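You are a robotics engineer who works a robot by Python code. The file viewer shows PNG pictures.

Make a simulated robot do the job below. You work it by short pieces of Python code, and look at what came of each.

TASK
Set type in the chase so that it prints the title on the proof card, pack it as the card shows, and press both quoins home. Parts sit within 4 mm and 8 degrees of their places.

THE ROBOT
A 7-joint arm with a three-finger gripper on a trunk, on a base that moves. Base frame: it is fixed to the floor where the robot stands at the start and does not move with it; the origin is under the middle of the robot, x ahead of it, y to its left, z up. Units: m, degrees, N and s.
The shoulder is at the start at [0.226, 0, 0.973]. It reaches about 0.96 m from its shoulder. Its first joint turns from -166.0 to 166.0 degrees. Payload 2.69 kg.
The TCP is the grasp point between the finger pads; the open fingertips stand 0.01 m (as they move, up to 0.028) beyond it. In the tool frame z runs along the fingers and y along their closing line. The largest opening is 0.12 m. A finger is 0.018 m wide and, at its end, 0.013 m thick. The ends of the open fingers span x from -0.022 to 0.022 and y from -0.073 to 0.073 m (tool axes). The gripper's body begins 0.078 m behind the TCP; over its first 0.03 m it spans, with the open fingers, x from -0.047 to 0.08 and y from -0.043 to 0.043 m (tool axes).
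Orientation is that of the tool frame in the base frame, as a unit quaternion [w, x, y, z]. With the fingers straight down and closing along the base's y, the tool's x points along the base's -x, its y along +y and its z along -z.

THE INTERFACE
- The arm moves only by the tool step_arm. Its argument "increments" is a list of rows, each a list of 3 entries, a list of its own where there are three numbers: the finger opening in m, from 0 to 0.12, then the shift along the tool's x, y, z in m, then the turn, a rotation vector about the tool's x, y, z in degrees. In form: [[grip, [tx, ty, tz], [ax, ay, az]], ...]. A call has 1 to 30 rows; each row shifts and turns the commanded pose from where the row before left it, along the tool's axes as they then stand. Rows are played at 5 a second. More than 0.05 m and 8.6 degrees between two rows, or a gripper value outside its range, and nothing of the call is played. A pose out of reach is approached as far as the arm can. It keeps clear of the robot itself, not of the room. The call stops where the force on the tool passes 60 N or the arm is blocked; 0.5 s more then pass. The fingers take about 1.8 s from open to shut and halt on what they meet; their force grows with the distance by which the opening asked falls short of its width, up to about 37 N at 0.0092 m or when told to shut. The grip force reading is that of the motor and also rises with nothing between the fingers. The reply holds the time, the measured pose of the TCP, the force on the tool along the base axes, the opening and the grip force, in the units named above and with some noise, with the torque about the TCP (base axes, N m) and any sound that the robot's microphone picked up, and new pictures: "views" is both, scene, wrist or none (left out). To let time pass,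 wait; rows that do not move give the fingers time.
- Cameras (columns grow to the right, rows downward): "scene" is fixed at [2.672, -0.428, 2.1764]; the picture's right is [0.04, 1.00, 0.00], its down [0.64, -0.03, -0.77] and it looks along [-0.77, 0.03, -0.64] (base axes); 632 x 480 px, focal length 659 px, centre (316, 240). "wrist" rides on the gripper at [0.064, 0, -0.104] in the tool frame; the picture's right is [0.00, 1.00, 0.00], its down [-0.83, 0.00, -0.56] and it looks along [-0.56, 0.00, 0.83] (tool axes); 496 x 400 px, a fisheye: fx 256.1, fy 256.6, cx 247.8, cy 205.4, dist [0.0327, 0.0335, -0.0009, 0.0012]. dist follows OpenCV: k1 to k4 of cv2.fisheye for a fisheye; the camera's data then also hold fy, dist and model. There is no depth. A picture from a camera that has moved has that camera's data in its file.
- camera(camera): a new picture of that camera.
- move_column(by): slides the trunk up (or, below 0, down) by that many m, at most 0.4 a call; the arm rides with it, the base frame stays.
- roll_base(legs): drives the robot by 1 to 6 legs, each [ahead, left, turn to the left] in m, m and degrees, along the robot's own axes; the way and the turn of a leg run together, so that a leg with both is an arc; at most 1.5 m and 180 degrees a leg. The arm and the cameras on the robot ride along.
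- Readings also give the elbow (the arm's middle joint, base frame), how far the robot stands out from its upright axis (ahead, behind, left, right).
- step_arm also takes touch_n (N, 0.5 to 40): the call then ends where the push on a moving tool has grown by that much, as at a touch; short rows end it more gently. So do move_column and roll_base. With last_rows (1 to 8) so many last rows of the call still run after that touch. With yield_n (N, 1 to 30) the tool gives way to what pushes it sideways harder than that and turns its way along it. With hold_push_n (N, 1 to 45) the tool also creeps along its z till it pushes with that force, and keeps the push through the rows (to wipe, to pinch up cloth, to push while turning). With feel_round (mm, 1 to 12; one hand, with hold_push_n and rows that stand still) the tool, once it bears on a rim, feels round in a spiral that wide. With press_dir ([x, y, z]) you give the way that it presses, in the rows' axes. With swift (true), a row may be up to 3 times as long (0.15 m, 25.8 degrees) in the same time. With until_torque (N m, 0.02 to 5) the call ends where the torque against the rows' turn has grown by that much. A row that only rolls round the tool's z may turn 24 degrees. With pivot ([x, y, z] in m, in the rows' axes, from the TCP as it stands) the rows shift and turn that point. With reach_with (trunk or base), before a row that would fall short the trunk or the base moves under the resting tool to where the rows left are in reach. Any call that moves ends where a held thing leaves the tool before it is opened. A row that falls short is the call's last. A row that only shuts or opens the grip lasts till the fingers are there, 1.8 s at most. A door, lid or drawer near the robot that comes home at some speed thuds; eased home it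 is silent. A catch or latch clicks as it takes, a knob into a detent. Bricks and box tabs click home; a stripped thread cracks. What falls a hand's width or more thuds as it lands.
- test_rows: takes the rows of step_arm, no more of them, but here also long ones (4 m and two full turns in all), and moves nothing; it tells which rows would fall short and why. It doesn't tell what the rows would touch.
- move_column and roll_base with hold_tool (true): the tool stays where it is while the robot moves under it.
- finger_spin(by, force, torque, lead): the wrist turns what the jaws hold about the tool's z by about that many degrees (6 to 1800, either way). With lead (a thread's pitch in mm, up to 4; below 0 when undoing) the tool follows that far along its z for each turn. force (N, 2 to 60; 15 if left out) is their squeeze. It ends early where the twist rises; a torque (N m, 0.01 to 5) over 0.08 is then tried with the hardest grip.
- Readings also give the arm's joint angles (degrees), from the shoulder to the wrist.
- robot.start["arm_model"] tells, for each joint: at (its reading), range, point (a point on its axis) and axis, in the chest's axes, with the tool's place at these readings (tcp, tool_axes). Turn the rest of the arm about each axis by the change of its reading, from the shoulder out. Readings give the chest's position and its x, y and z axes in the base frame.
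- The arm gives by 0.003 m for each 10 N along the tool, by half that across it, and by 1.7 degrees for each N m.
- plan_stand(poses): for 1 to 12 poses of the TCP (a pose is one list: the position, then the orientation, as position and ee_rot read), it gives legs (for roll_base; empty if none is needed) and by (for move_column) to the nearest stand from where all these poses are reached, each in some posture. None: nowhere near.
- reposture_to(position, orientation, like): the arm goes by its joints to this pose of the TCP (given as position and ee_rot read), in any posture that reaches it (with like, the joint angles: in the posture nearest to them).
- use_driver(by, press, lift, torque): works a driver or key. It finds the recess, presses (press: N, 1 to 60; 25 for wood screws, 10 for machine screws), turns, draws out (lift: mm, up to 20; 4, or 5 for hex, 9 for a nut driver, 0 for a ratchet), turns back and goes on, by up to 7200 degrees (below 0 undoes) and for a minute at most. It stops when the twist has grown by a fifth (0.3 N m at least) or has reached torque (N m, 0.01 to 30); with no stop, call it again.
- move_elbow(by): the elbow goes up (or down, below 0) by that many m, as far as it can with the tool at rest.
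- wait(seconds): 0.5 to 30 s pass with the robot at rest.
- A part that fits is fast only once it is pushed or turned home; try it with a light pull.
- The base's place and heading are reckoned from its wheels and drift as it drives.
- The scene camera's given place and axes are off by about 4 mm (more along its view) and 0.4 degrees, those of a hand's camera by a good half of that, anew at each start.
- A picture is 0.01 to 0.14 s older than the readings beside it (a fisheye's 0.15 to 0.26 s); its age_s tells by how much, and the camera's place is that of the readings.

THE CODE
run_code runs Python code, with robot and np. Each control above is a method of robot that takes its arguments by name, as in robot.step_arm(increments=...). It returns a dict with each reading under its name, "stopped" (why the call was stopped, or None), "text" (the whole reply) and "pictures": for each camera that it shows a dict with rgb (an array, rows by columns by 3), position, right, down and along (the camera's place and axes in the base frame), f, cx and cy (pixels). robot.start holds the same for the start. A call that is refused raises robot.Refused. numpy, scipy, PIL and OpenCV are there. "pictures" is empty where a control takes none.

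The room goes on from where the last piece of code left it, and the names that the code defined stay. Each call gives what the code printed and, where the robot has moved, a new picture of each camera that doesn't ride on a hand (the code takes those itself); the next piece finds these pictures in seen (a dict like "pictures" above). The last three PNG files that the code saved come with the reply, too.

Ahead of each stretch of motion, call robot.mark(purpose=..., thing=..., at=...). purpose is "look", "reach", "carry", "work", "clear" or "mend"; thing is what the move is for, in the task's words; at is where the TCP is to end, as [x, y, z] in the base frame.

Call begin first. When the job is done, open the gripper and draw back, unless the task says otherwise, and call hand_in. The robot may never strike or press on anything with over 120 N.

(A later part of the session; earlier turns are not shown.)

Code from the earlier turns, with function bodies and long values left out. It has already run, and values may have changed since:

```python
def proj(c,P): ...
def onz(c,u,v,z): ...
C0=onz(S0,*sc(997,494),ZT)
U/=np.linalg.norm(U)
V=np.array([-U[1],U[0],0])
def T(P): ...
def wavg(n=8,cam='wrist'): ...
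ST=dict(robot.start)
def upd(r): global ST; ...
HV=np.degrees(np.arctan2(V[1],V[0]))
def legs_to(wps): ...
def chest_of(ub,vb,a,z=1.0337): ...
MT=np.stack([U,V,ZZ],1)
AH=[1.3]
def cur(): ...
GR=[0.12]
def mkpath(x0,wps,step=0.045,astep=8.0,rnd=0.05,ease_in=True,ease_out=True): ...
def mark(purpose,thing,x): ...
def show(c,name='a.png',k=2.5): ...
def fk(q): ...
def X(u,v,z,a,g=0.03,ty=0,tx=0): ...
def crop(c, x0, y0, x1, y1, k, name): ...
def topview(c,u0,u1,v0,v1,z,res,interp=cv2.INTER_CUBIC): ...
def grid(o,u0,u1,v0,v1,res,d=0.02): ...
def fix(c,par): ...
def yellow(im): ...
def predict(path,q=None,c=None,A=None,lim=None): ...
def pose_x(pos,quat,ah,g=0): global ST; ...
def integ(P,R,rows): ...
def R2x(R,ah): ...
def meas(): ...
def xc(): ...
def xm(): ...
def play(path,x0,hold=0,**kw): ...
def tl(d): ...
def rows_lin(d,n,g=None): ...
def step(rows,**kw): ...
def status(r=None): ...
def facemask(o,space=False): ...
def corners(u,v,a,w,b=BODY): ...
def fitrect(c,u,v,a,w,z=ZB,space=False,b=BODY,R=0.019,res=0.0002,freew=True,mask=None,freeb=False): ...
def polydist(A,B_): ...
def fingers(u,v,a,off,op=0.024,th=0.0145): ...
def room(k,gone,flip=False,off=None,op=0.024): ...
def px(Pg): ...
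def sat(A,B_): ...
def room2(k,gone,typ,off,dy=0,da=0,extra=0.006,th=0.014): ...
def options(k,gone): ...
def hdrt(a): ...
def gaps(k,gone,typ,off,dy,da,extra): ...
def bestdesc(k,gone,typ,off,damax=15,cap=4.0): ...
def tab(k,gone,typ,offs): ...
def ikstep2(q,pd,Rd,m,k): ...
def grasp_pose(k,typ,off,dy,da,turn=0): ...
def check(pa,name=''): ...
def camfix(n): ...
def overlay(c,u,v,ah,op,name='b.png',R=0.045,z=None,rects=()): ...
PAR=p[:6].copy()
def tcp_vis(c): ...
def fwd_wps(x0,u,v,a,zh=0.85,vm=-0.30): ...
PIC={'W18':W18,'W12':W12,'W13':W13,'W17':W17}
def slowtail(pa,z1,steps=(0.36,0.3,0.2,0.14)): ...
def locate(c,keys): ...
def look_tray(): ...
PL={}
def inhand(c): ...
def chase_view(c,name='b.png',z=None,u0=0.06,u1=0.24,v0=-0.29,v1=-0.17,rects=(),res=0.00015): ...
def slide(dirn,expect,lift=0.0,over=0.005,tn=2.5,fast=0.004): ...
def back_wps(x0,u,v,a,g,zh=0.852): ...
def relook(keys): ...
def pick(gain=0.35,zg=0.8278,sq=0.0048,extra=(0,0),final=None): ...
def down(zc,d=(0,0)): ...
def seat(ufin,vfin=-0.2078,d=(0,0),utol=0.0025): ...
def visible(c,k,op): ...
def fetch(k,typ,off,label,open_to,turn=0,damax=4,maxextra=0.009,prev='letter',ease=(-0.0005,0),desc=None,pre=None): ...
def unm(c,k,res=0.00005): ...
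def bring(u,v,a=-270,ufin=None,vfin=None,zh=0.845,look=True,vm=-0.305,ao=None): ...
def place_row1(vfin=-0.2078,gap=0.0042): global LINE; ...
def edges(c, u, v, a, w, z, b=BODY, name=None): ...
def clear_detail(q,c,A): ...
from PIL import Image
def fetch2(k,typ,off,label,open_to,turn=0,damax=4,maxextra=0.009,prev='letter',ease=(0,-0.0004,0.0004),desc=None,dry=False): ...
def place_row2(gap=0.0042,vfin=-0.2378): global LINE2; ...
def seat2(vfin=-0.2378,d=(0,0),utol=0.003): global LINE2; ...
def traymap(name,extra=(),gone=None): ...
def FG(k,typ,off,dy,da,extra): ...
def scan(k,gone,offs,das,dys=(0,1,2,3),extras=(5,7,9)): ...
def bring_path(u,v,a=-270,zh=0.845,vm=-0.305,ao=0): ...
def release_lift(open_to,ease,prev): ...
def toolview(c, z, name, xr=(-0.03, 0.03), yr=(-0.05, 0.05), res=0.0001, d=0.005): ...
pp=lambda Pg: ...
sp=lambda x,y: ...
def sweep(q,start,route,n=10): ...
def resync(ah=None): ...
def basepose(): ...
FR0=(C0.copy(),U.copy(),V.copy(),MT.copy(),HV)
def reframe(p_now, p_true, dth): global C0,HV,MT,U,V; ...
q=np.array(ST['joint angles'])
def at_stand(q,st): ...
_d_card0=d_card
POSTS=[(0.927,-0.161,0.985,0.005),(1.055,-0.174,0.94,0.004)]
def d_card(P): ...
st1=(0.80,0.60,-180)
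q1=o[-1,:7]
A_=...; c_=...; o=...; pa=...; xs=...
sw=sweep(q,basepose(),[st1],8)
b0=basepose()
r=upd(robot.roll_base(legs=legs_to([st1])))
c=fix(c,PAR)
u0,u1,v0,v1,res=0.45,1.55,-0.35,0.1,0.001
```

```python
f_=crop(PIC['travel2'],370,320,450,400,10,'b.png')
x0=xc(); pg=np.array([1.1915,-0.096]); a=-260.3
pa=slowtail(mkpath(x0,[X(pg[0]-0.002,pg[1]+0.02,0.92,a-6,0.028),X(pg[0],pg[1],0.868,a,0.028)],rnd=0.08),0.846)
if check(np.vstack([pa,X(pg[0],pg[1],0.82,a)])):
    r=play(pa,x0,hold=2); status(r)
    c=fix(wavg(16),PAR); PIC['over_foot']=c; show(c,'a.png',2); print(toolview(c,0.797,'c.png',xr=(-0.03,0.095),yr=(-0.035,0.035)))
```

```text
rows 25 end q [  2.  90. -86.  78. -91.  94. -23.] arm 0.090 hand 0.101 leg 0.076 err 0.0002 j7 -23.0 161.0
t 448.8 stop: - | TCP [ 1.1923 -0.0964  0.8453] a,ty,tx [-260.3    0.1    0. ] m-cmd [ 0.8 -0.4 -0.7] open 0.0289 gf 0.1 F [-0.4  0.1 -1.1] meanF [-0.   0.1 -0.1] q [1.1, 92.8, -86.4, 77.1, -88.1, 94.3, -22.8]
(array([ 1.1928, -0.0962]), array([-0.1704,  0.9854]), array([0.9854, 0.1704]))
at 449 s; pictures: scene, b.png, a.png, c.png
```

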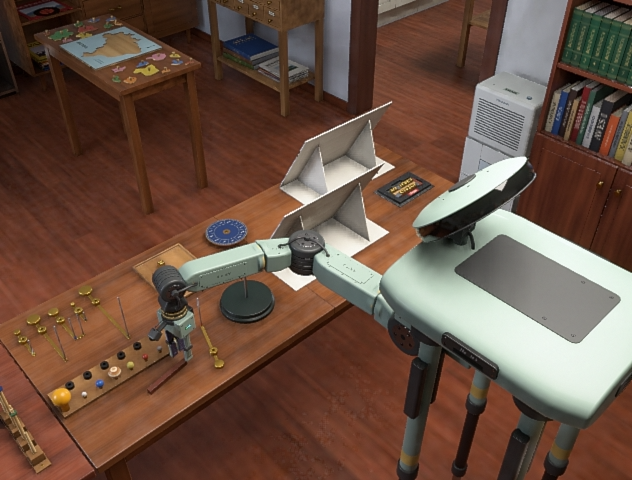

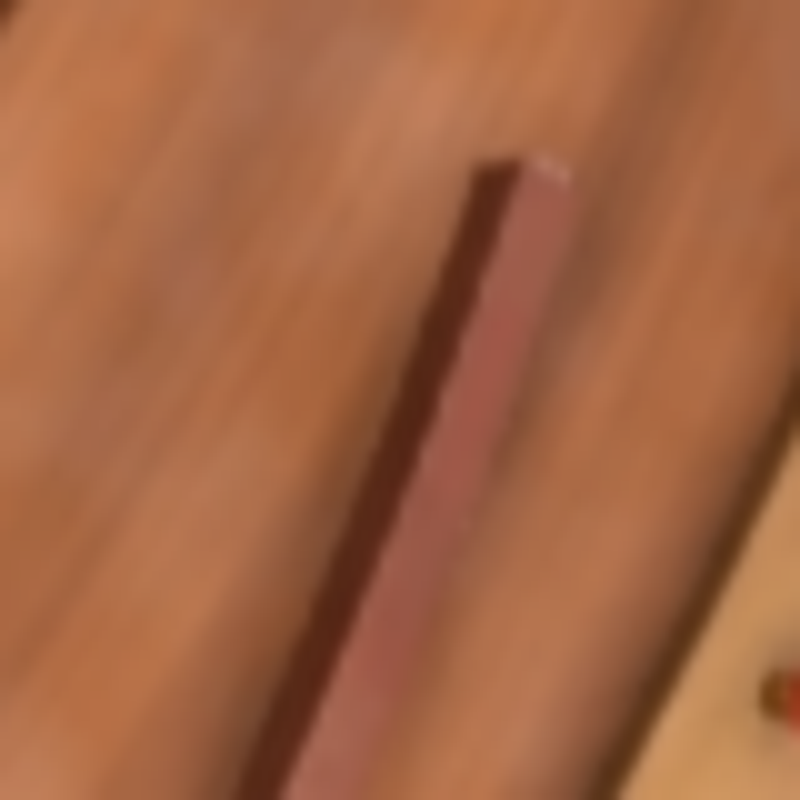

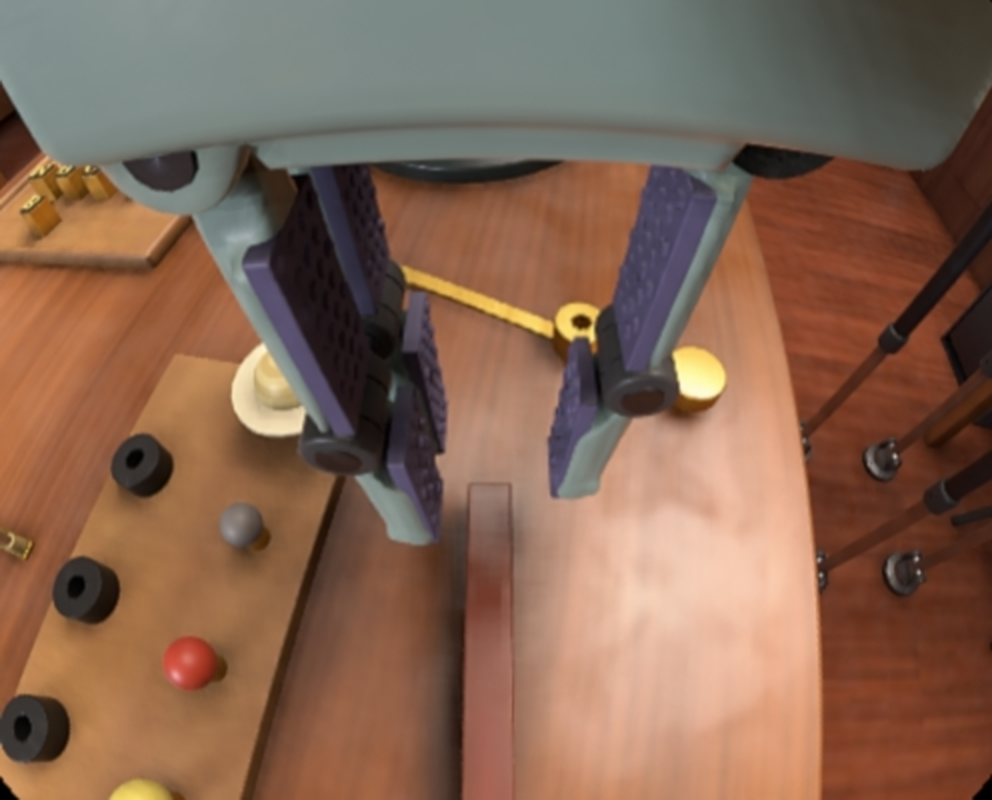

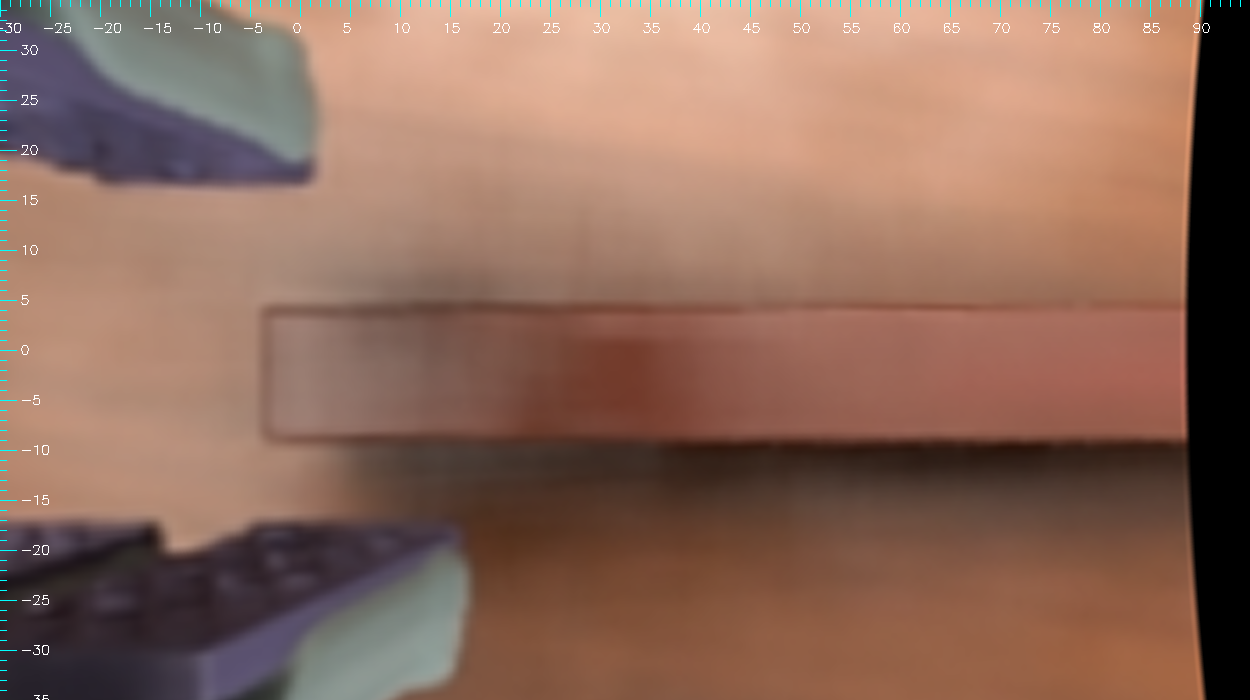

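```python
p0,hd,rt=toolview(c,0.797,'c.png',xr=(-0.03,0.095),yr=(-0.035,0.035))
ct=fix(PIC['travel2'],PAR); pe=np.mean([T(onz(ct,*f_(*p),0.797))[:2] for p in[(526,150),(578,178)]],0); print('length',(pe-p0)@rt+0.0039,(pe-p0)@hd)
x0=xc(); x1=x0.copy(); x1[:2]+=-0.0016*rt-0.0024*hd; x1[6]=0.024
zt=0.8195+0.0005
pa=np.array([np.r_[x1[:2],z,x1[3:]] for z in x0[2]+(zt-x0[2])*np.array([0.15,0.35,0.55,0.72,0.86,0.95,1])])
r=play(pa,x0,touch_n=2.5); status(r)
if r['stopped'] is None:
    r=step([[0.006,[0,0,0],[0,0,0]]]*2); status(r); PL.update(k='foot',zg=meas()[0][2],label='foot stick')
c=fix(wavg(12),PAR); PIC['held_foot']=c; toolview(c,0.7965,'c.png',xr=(-0.03,0.095),yr=(-0.035,0.035)); show(c,'a.png',2)
```

```text
length 0.12684292167747294 0.0007754741786954961
t 450.5 stop: - | TCP [ 1.1893 -0.0985  0.8207] a,ty,tx [-260.3    0.1    0. ] m-cmd [-1.1  0.2  0.7] open 0.0241 gf 0.2 F [0.7 0.7 0. ] meanF None q [1.6, 91.1, -87.9, 77.3, -89.5, 92.4, -23.1]
t 451.7 stop: - | TCP [ 1.1893 -0.0983  0.8204] a,ty,tx [-260.3    0.1    0. ] m-cmd [-1.1  0.3  0.4] open 0.014 gf 26.6 F [-0.1  0.7 -0.2] meanF [ 0.  -0.1 -0.3] q [1.6, 91.1, -88.0, 77.3, -89.5, 92.4, -23.1]
at 452 s; pictures: scene, c.png, a.png
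```

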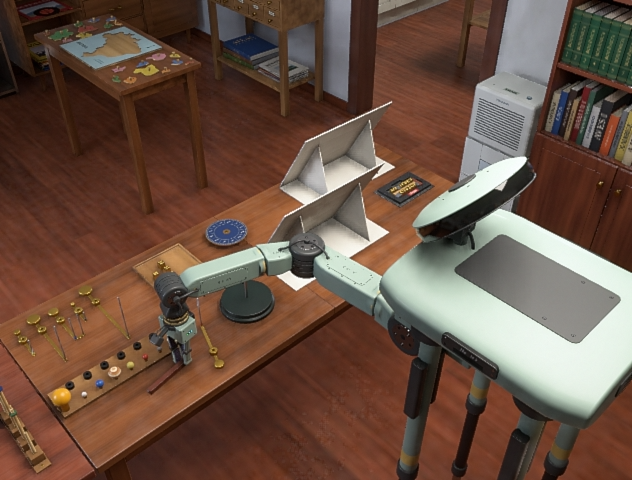

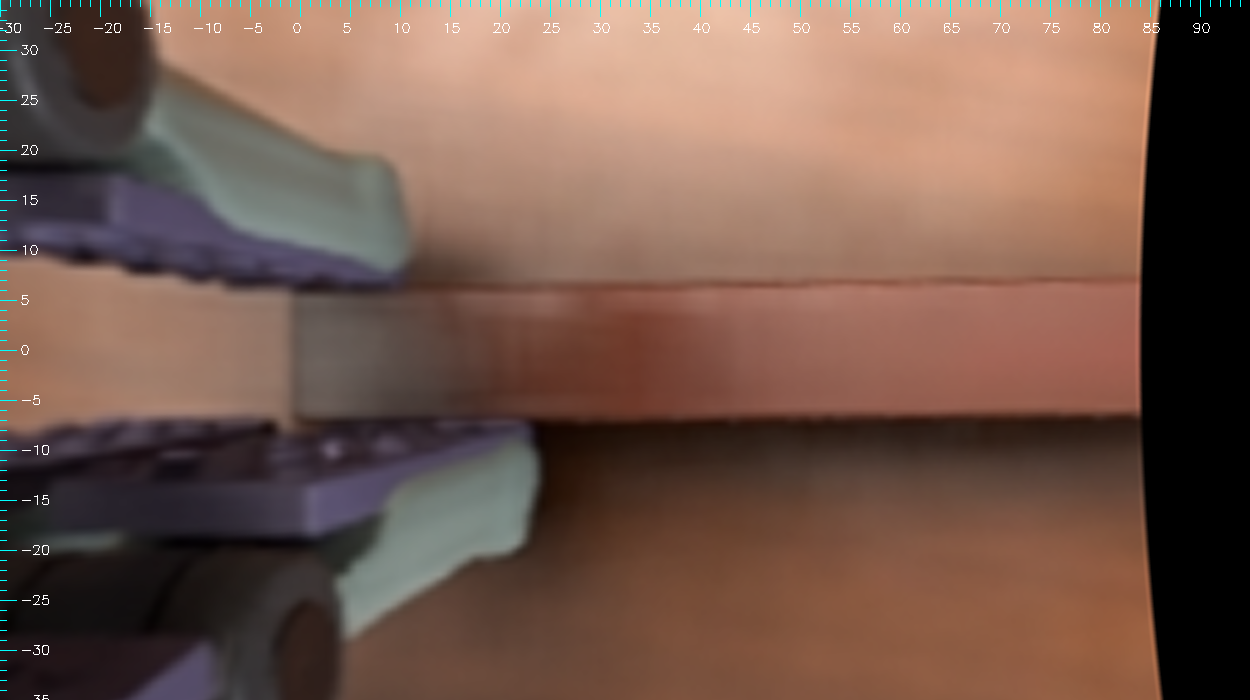

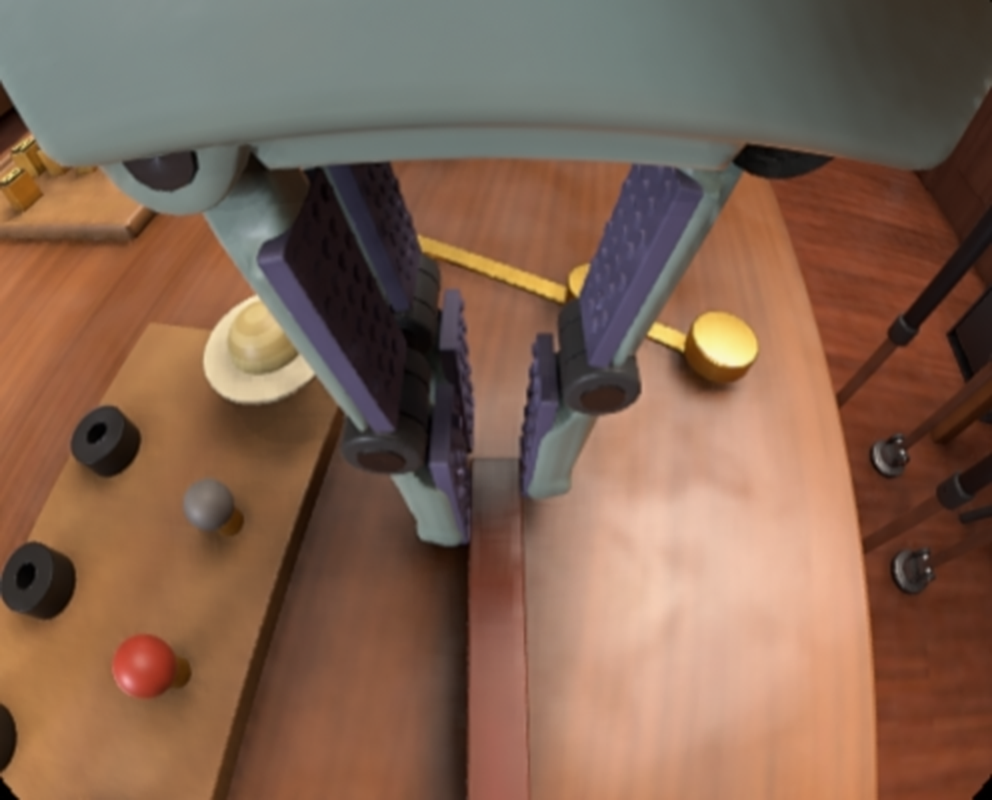

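```python
mark('carry','foot stick',X(0.085,-0.2545,0.83,0))
x0=xc(); pa=np.array([x0+np.r_[0,0,dz,0,0,0,0] for dz in(0.002,0.006,0.013,0.022,0.031,0.037,0.04)])
r=play(pa,x0,hold=1); status(r)
c=fix(wavg(12),PAR); PIC['lift_foot']=c; zt_=meas()[0][2]-0.0239; toolview(c,zt_,'c.png',xr=(-0.03,0.095),yr=(-0.035,0.035)); show(c,'a.png',2)
s=wavg(8,'scene'); Image.fromarray(s['rgb'][310:410,130:230]).resize((800,800),Image.BICUBIC).save('b.png'); print(ST['ft_torque'])
```

```text
t 453.4 stop: - | TCP [ 1.1909 -0.0985  0.8586] a,ty,tx [-260.3    0.1    0.1] m-cmd [ 0.5  0.1 -1.4] open 0.014 gf 26.6 F [ 0.2  0.5 -0.8] meanF None q [1.1, 94.0, -85.9, 76.4, -87.1, 95.1, -23.4]
[0.04, -0.02, -0.03]
at 453 s; pictures: scene, c.png, a.png, b.png
```

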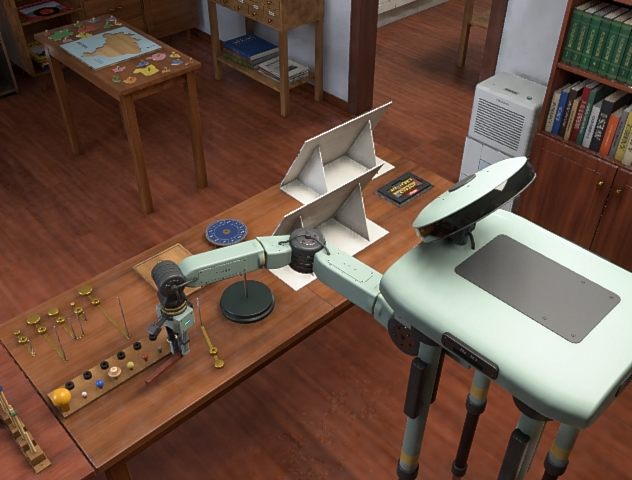

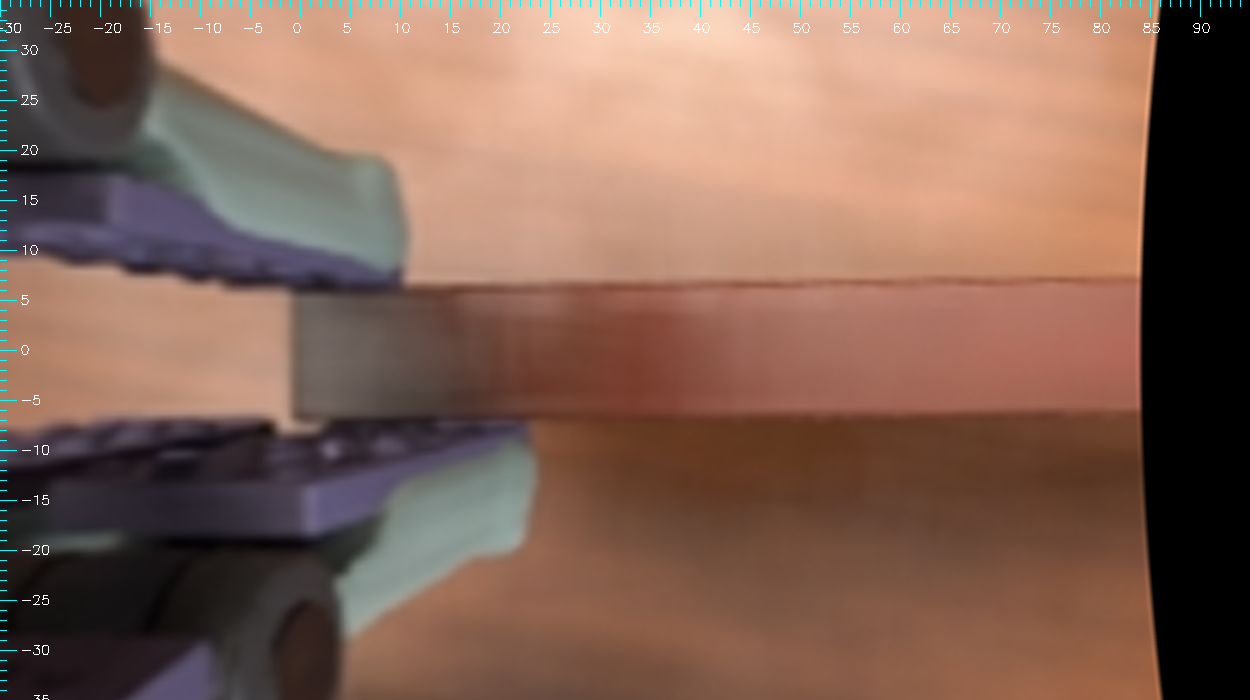

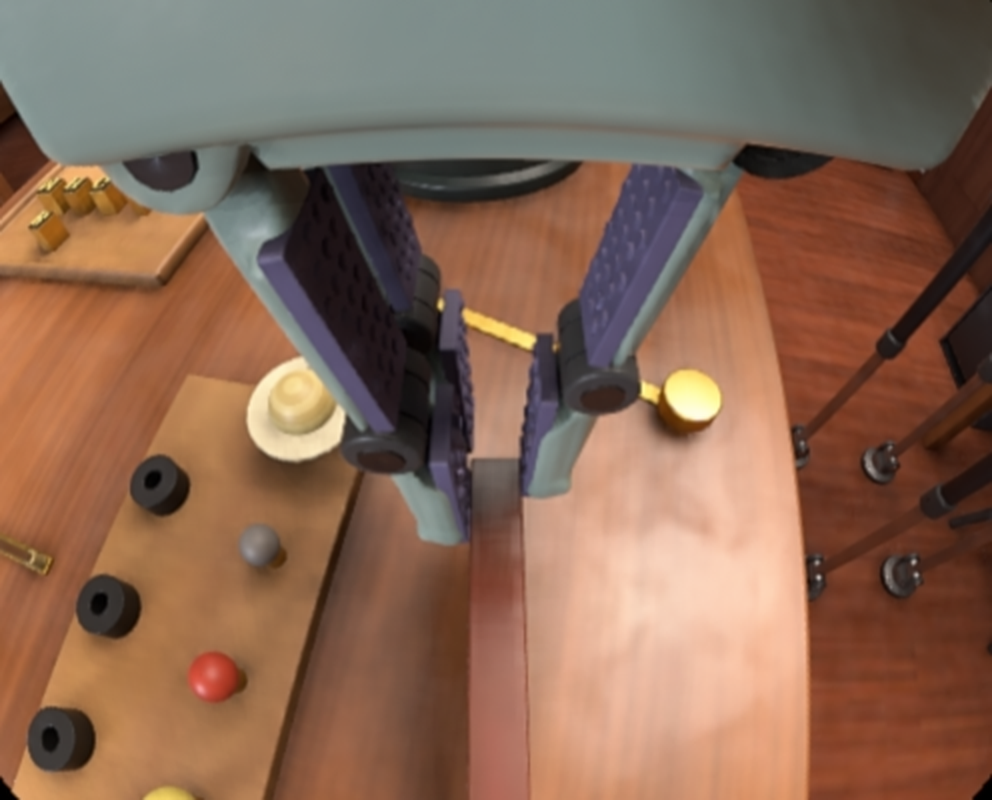

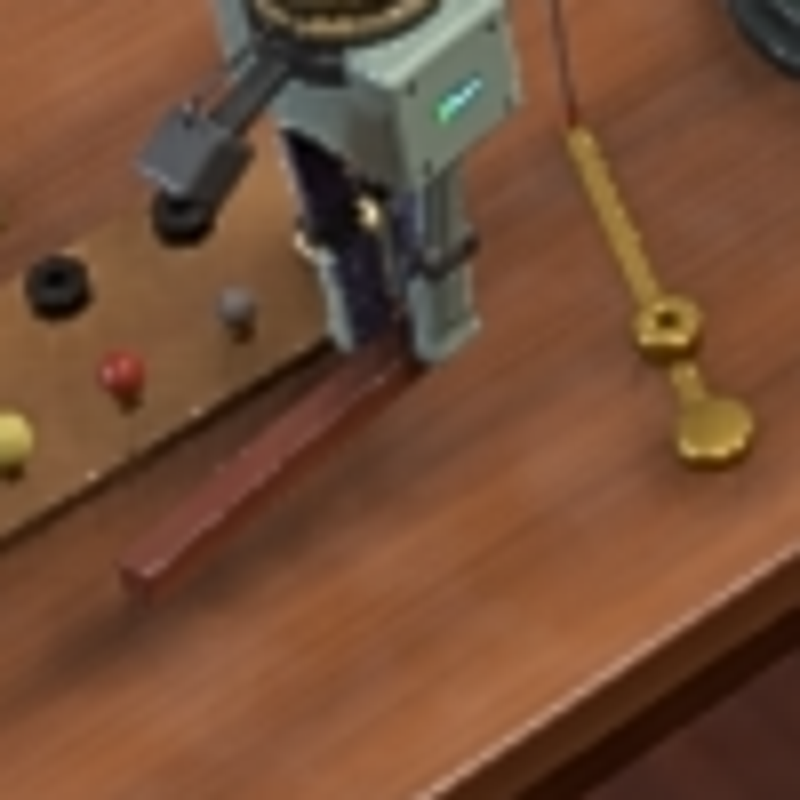

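```python
s=wavg(24,'scene'); s0=PIC['scene_393']
def sc_crop(s,x0,y0,x1,y1,k): return np.array(Image.fromarray(s['rgb'][y0:y1,x0:x1]).resize(((x1-x0)*k,(y1-y0)*k),Image.BICUBIC))
Image.fromarray(np.hstack([sc_crop(s0,135,345,195,405,12),sc_crop(s,135,345,195,405,12)])).save('a.png')
P=onz(s0,149.3,390.3,0.797); print(proj(s0,P),proj(s0,P+[0,0,0.0382]+0.0016*U),proj(s0,P+[0,0,0.0282]))
q=np.array(ST['joint angles']); x0=xc()
paB=mkpath(x0,[X(1.185,-0.085,0.89,-262,GR[0]),X(1.14,0.0,0.905,-262,GR[0])],step=0.03); o=predict(paB); q1=o[-1,:7]; check(paB)
for st in[(0.30,0.56,-180),(0.30,0.57,-186),(0.33,0.57,-186),(0.33,0.56,-190)]:
    sw=sweep(q1,basepose(),[st],10); c_,A_=chest_of(*st); p,R,_,_=fk(q1); xs=np.r_[A_@p+c_,R2x(A_@R,-265),0.02]; print(st,'sweep',sw[:,3:5].min(0).round(3),xs[:4].round(2))
    segs=[[X(0.35,-0.0,0.905,-266),X(0.10,-0.06,0.90,-270),X(0.085,-0.255,0.88,-270),X(0.085,-0.255,0.828,-270)],
      [X(0.088,-0.255,0.88,-270),X(0.25,-0.04,0.9,-260),X(0.593,-0.02,0.88,-250),X(0.593,-0.043,0.82,-250)],
      [X(0.593,-0.02,0.88,-250),X(0.25,-0.04,0.9,-200),X(0.146,-0.266,0.88,-180),X(0.146,-0.266,0.825,-180)],
      [X(0.146,-0.266,0.88,-180),X(0.109,-0.038,0.88,-220),X(0.109,-0.038,0.82,-220)],
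      [X(0.109,-0.038,0.88,-220),X(0.077,-0.222,0.88,-270),X(0.077,-0.222,0.825,-270)]]
    qq=q1; x_=xs
    for sg in segs:
        pa=mkpath(x_,sg,rnd=0.06); o=predict(pa,qq,c_,A_); qq=o[-1,:7]; x_=pa[-1]
        print('    ',len(pa),qq.round(),o[-1,7:10].round(2),o[:,-4:-1].min(0).round(3),o[:,-1].max().round(4))
```

```text
[149.3056 390.2759] [146.3071 381.1861] [147.5167 383.3531]
 rows 6 end q [ 12.  97. -80. 102. -81.  98.  -6.] arm 0.103 hand 0.102 leg 0.076 err 0.0001 j7 -22.0 -6.0
(0.3, 0.56, -180) sweep [0.072 0.048] [   0.61   -0.05    0.9  -262.69]
     19 [ 55.  89. -84.  71. -93.  96. -75.] [0.02 0.1  1.03] [0.078 0.052 0.014] 0.0002
     17 [ 16.  93. -89. 109. -87.  90. -18.] [ 0.23 -0.02  1.05] [0.059 0.042 0.039] 0.0
     17 [  51.   88.  -83.   73.  -94.   96. -158.] [0.04 0.08 1.02] [0.065 0.055 0.042] 0.0002
     9 [  87.   83.  -83.  121.  -92.  100. -107.] [-0.06  0.28  0.99] [0.105 0.08  0.001] 0.0
     10 [ 61.  88. -83.  79. -94.  96. -72.] [0.   0.13 1.02] [0.144 0.116 0.002] 0.0002
(0.3, 0.57, -186) sweep [0.081 0.028] [   0.55   -0.07    0.9  -268.69]
     17 [ 47.  89. -84.  70. -93.  96. -73.] [0.01 0.1  1.03] [0.086 0.036 0.035] 0.0002
     17 [  7.  92. -88. 103. -88.  91. -19.] [ 0.23 -0.01  1.05] [0.063 0.042 0.054] 0.0
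     17 [  42.   88.  -83.   72.  -95.   96. -156.] [0.03 0.08 1.02] [0.069 0.055 0.057] 0.0002
     9 [  77.   83.  -83.  121.  -92.  100. -103.] [-0.07  0.27  0.99] [0.105 0.08  0.021] 0.0
     10 [ 52.  88. -83.  79. -94.  96. -70.] [-0.01  0.13  1.02] [0.144 0.116 0.022] 0.0002
(0.33, 0.57, -186) sweep [0.08  0.028] [   0.58   -0.07    0.9  -268.69]
     18 [ 47.  89. -84.  67. -93.  95. -77.] [0.04 0.1  1.03] [0.084 0.035 0.028] 0.0002
     17 [ 11.  92. -88. 107. -87.  91. -20.] [ 0.23 -0.01  1.05] [0.066 0.042 0.05 ] 0.0
     17 [  43.   88.  -83.   69.  -95.   96. -160.] [0.06 0.08 1.02] [0.072 0.055 0.051] 0.0002
     9 [  80.   83.  -82.  118.  -93.  100. -108.] [-0.05  0.28  1.  ] [0.105 0.08  0.016] 0.0
     10 [ 54.  88. -83.  76. -94.  96. -74.] [0.01 0.13 1.02] [0.144 0.116 0.017] 0.0002
(0.33, 0.56, -190) sweep [0.07  0.003] [   0.53   -0.1     0.9  -272.69]
     17 [ 44.  89. -84.  71. -93.  96. -74.] [0.02 0.1  1.03] [0.076 0.013 0.038] 0.0002
     17 [  5.  92. -89. 107. -87.  91. -18.] [ 0.23 -0.02  1.05] [0.06  0.042 0.056] 0.0
     17 [  40.   88.  -83.   73.  -94.   96. -157.] [0.04 0.08 1.02] [0.066 0.055 0.059] 0.0002
     9 [  76.   83.  -83.  121.  -92.  100. -105.] [-0.06  0.27  0.99] [0.105 0.08  0.025] 0.0
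     10 [ 50.  88. -83.  79. -94.  96. -71.] [-0.    0.13  1.02] [0.144 0.116 0.026] 0.0002
at 453 s; pictures: a.png
```

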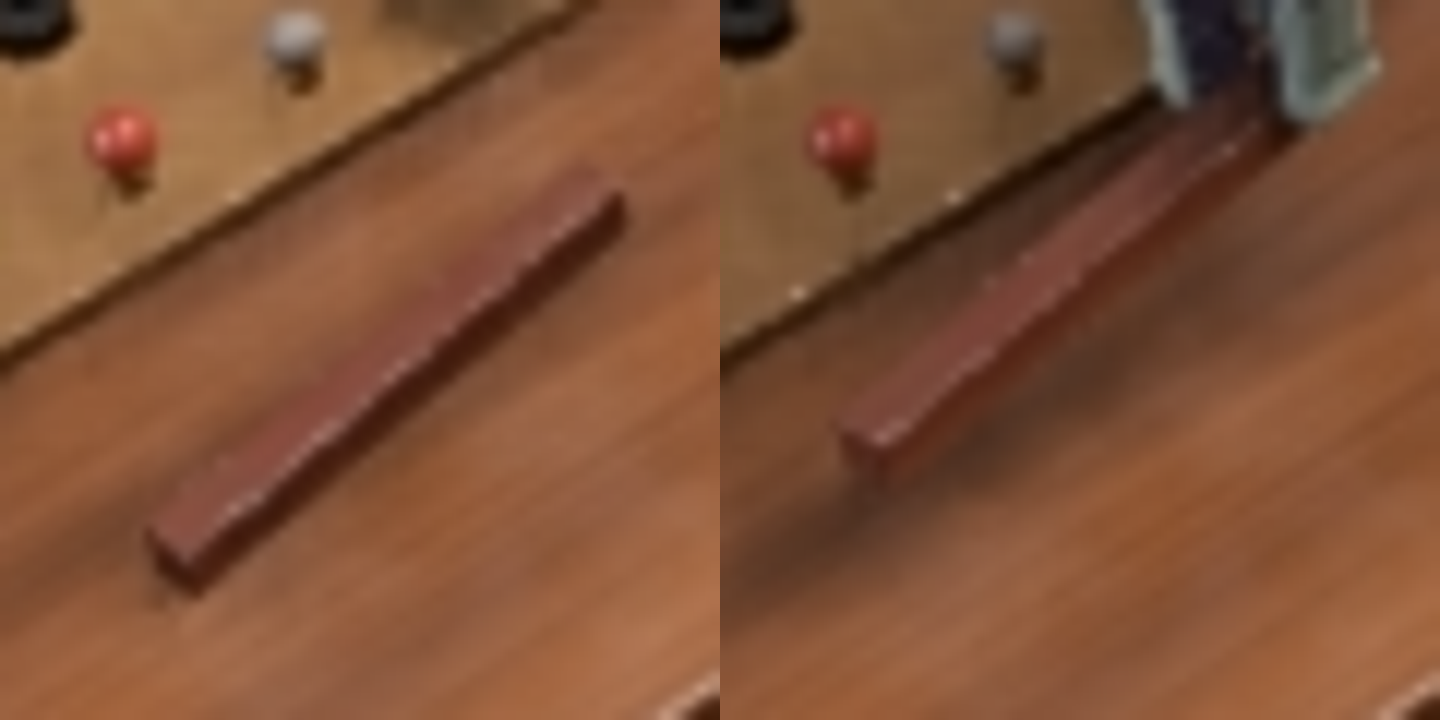

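```python
st2=(0.29,0.575,-184)
x0=xc(); paB=mkpath(x0,[X(1.185,-0.08,0.89,-261,GR[0]),X(1.13,0.045,0.905,-262,GR[0])],step=0.03)
o=predict(paB); print(sweep(o[-1,:7],basepose(),[st2],10)[:,3:5].min(0))
r=play(paB,x0); status(r); b0=basepose()
r=upd(robot.roll_base(legs=legs_to([st2]))); print(r['stopped'],r.get('cut short'),basepose())
resync(AH[0]+basepose()[2]-b0[2]); status(r)
c=wavg(16); PIC['travel3']=c; show(c,'a.png',2); c=fix(c,PAR)
u0,u1,v0,v1,res=-0.05,0.85,-0.35,0.1,0.0007
Image.fromarray(grid(topview(c,u0,u1,v0,v1,0.783,res),u0,u1,v0,v1,res,0.05)).save('b.png')
```

```text
[0.0876 0.0875]
t 455.4 stop: - | TCP [1.1286 0.0442 0.9049] a,ty,tx [-261.9   -0.1   -0. ] m-cmd [-1.4 -0.8 -0.1] open 0.014 gf 26.2 F [ 1.   0.3 -0.2] meanF None q [13.9, 96.8, -78.7, 110.5, -79.6, 98.1, 0.6]
None None (np.float64(0.2994361088459361), np.float64(0.5774649268738803), np.float64(-183.5096962419209))
t 460.0 stop: - | TCP [ 0.5648 -0.0077  0.9038] a,ty,tx [-266.3   -0.1    0. ] m-cmd [0. 0. 0.] open 0.014 gf 26.2 F [ 0.2  0.6 -0.1] meanF None q [13.9, 96.8, -78.7, 110.5, -79.6, 98.1, 0.6]
at 460 s; pictures: scene, a.png, b.png
```

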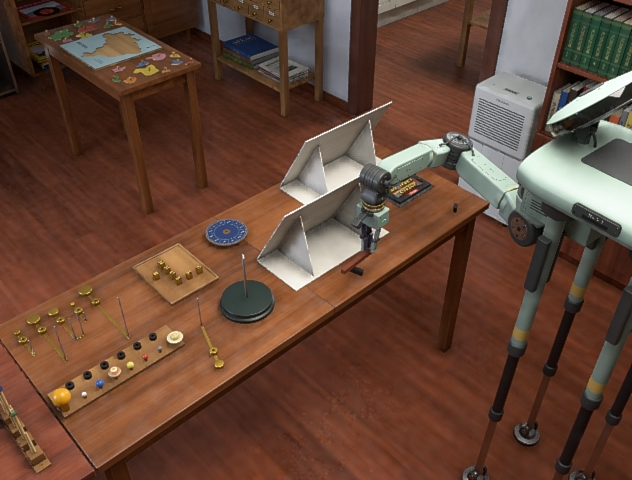

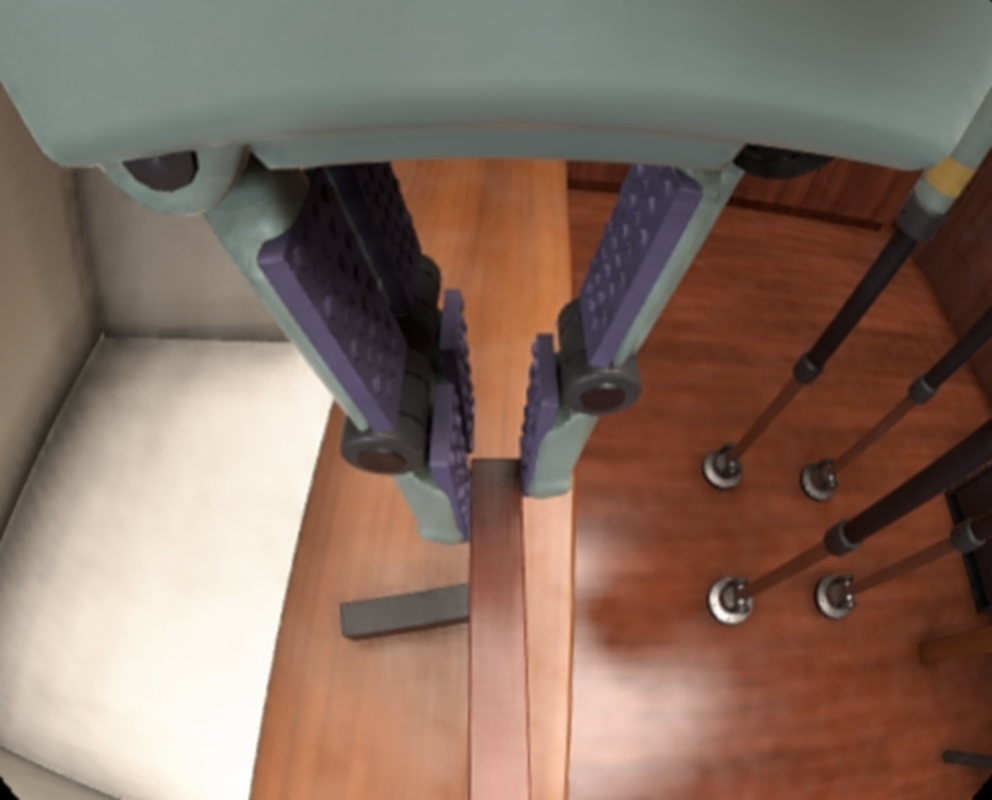

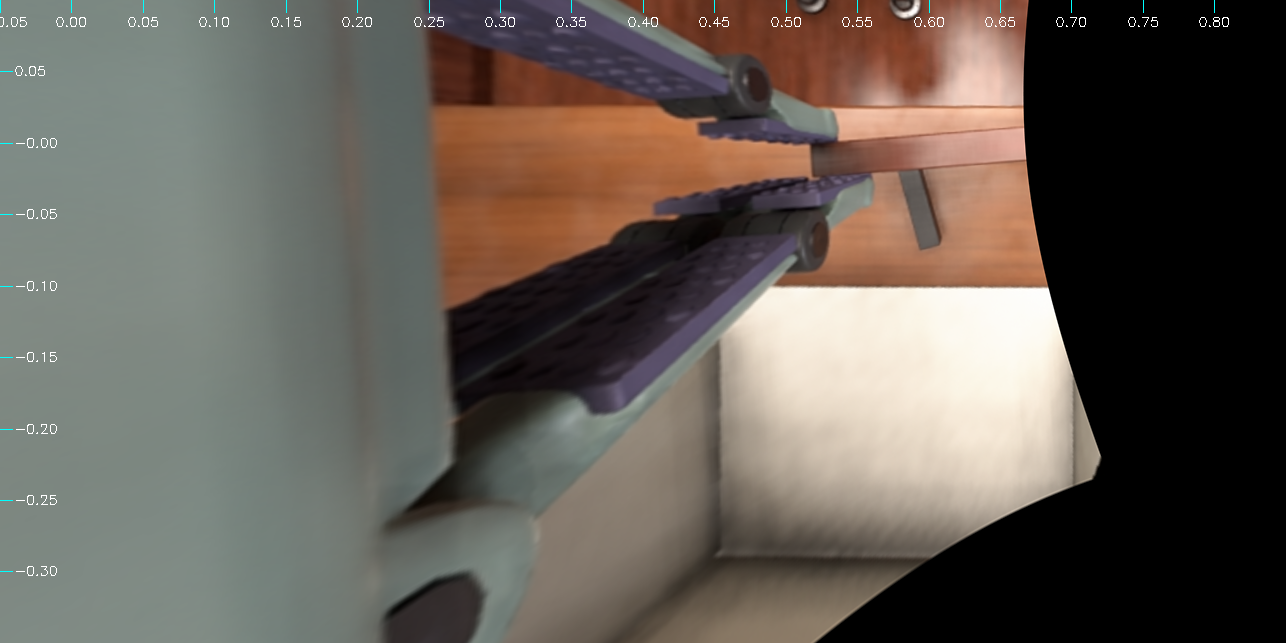

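```python
reframe((0.56,-0.100),(0.56,-0.105),0.1)
x0=xc(); g=GR[0]
pa=slowtail(mkpath(x0,[X(0.33,-0.005,0.905,-268,g),X(0.13,-0.07,0.90,-270,g),X(0.086,-0.24,0.885,-270,g),X(0.084,-0.258,0.870,-270,g)],rnd=[0.08,0.08,0.03],step=0.04),0.857,(0.42,0.34,0.24))
if check(np.vstack([pa,X(0.084,-0.255,0.83,-270)])):
    r=play(pa,x0,hold=2); status(r)
    c=wavg(16); PIC['over_foot2']=c; show(c,'a.png',2); chase_view(c,'b.png',u0=0.03,u1=0.2,v0=-0.30,v1=-0.17,z=0.797,res=0.000125); chase_view(c,'c.png',u0=0.03,u1=0.2,v0=-0.30,v1=-0.17,res=0.000125); print(tcp_vis(fix(c,PAR))[0])
```

```text
rows 22 end q [ 49.  89. -83.  68. -94.  96. -74.] arm 0.104 hand 0.086 leg 0.038 err 0.0000 j7 -75.0 -0.0
t 464.7 stop: - | TCP [ 0.0809 -0.2569  0.8575] a,ty,tx [-270.    -0.1   -0.1] m-cmd [-3.1  1.1  0.5] open 0.014 gf 26.3 F [0.2 0.3 0.3] meanF [ 0.2 -0.1 -0.5] q [48.7, 94.3, -87.1, 67.8, -87.1, 94.2, -74.3]
[ 0.0799 -0.2576  0.8577]
at 465 s; pictures: scene, a.png, b.png, c.png
```

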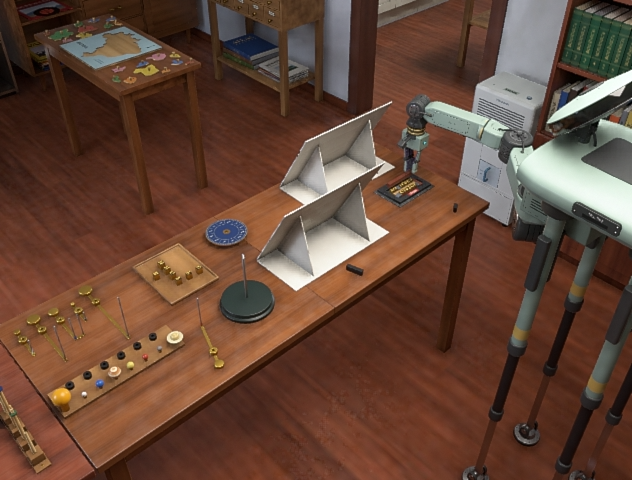

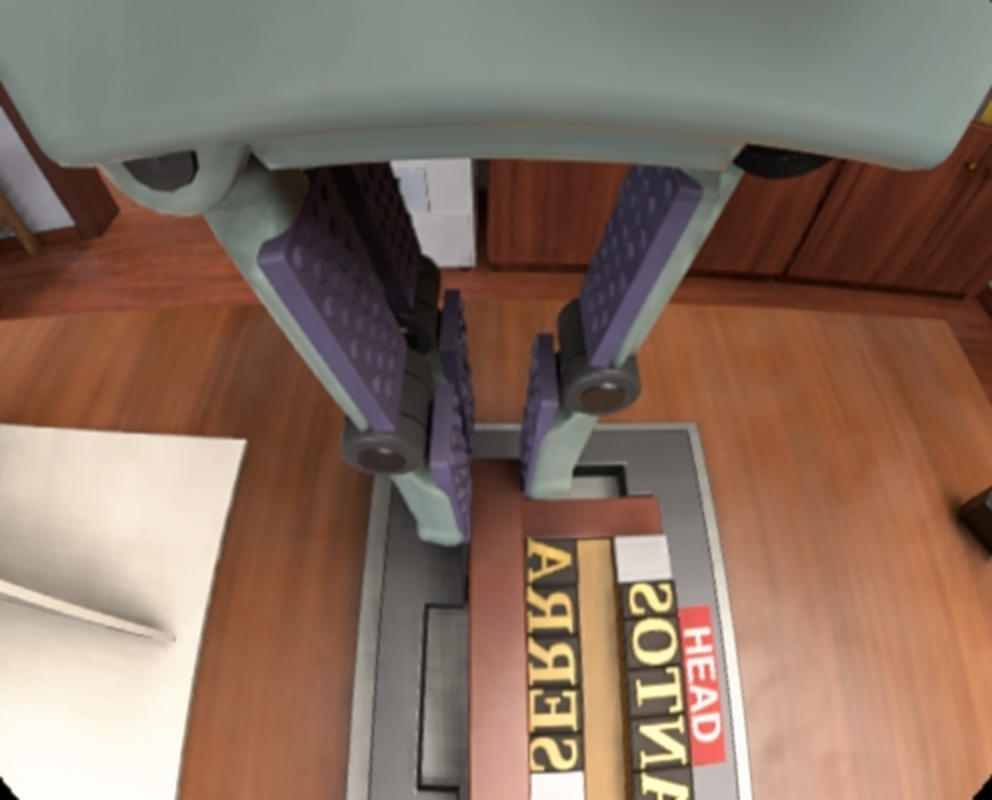

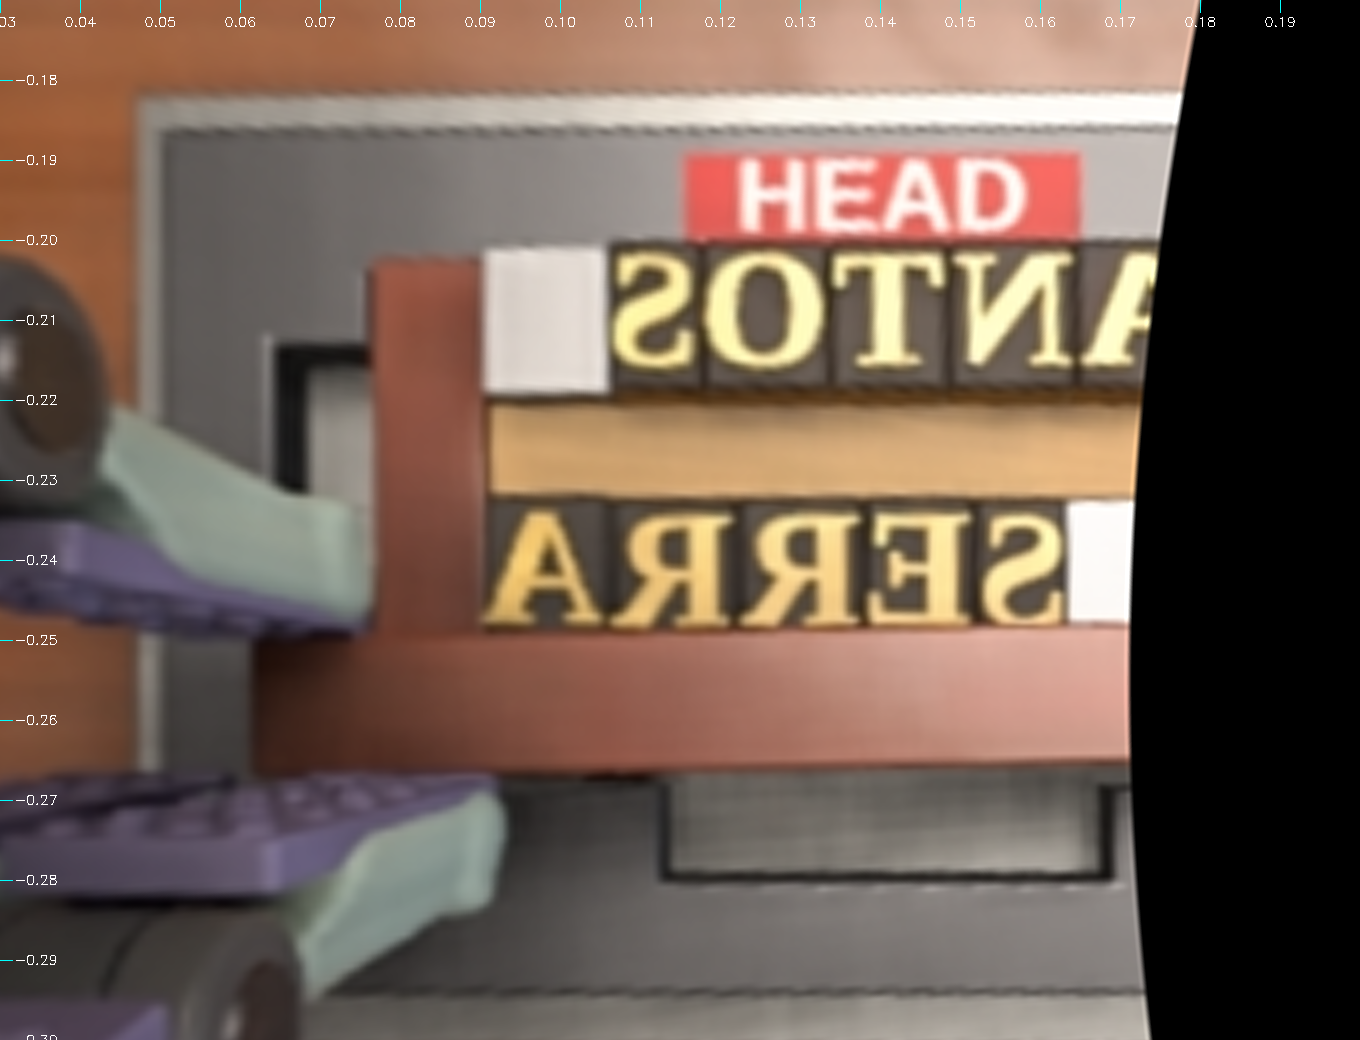

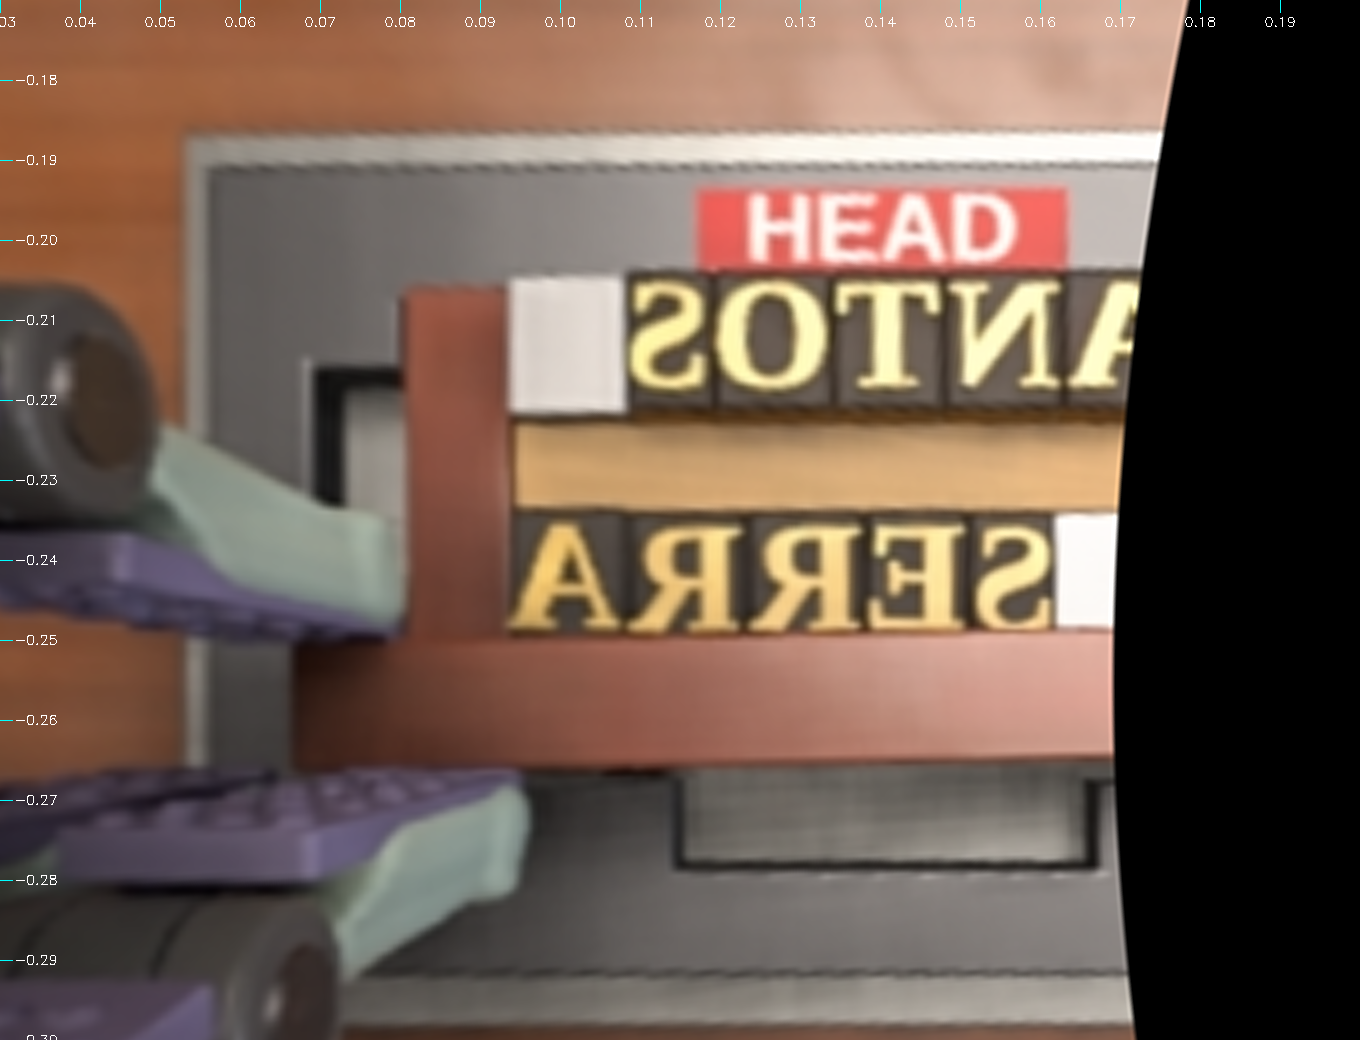

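```python
from scipy.ndimage import gaussian_filter1d as gf1
def edge_h(c,z,ua,ub,v,half=0.002,n=8,res=0.00005,ch=None):
    # edge that runs along u, near v
    o=topview(c,ua,ub,v-half,v+half,z,res).astype(float); W=o.shape[1]; us=[];vs=[]
    for i in range(n):
        pr=gf1(o[:,i*W//n:(i+1)*W//n].mean(1),5,axis=0); g_=np.linalg.norm(np.gradient(pr,axis=0),axis=1); j=np.argmax(g_[3:-3])+3
        us.append(ua+(i+.5)*(ub-ua)/n); vs.append(v+half-j*res)
    k_=np.polyfit(us,vs,1); return 'v(%.3f)=%.4f v(%.3f)=%.4f ang %.2f rms %.2f'%(ua,np.polyval(k_,ua),ub,np.polyval(k_,ub),np.degrees(k_[0]),np.std(np.polyval(k_,us)-vs)*1e3)
def edge_v(c,z,va,vb,u,half=0.002,res=0.00005):
    o=topview(c,u-half,u+half,va,vb,z,res).astype(float); pr=gf1(o.mean(0),5,axis=0); g_=np.linalg.norm(np.gradient(pr,axis=0),axis=1); j=np.argmax(g_[3:-3])+3
    return round(u-half+j*res,4)
c=fix(PIC['over_foot2'],PAR); Pv,Rv=tcp_vis(c); zs=Pv[2]-0.0239; print(Pv,R2x(Rv,-270))
print('stick head',edge_h(c,zs,0.104,0.16,-0.2505)); print('stick foot',edge_h(c,zs,0.12,0.16,-0.2640))
print('chase head outer',edge_h(c,0.797,0.06,0.17,-0.1863,0.0015)); print('chase foot outer',edge_h(c,0.797,0.08,0.17,-0.2942,0.0015))
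print('row2 head',edge_h(c,0.8074,0.095,0.165,-0.2339,0.0012)); print('notch',edge_h(c,0.797,0.116,0.165,-0.2805,0.001))
print('stick end',edge_v(c,zs,-0.262,-0.253,0.079,0.003),'chase outer left',edge_v(c,0.797,-0.205,-0.19,0.050,0.0012),'left notch',edge_v(c,0.797,-0.23,-0.218,0.064,0.0012))
# the same walls in an earlier picture that shows both
sv=(C0,U,V,MT,HV); C0,U,V,MT,HV=FR0
chase_view(PIC['reglet_home'],'a.png',z=0.797,u0=0.04,u1=0.24,v0=-0.30,v1=-0.17,res=0.000125)
chase_view(PIC['W12'],'b.png',z=0.797,u0=0.04,u1=0.24,v0=-0.30,v1=-0.17,res=0.000125)
C0,U,V,MT,HV=sv
```

```text
[ 0.0799 -0.2576  0.8577] [-269.8007   -0.0769   -0.1507]
stick head v(0.104)=-0.2501 v(0.160)=-0.2508 ang -0.72 rms 0.36
stick foot v(0.120)=-0.2637 v(0.160)=-0.2631 ang 0.77 rms 0.04
chase head outer v(0.060)=-0.1858 v(0.170)=-0.1855 ang 0.16 rms 0.02
chase foot outer v(0.080)=-0.2946 v(0.170)=-0.2945 ang 0.08 rms 0.05
row2 head v(0.095)=-0.2335 v(0.165)=-0.2336 ang -0.11 rms 0.11
notch v(0.116)=-0.2804 v(0.165)=-0.2803 ang 0.07 rms 0.03
stick end 0.079 chase outer left 0.05 left notch 0.0641
at 465 s; pictures: a.png, b.png
```

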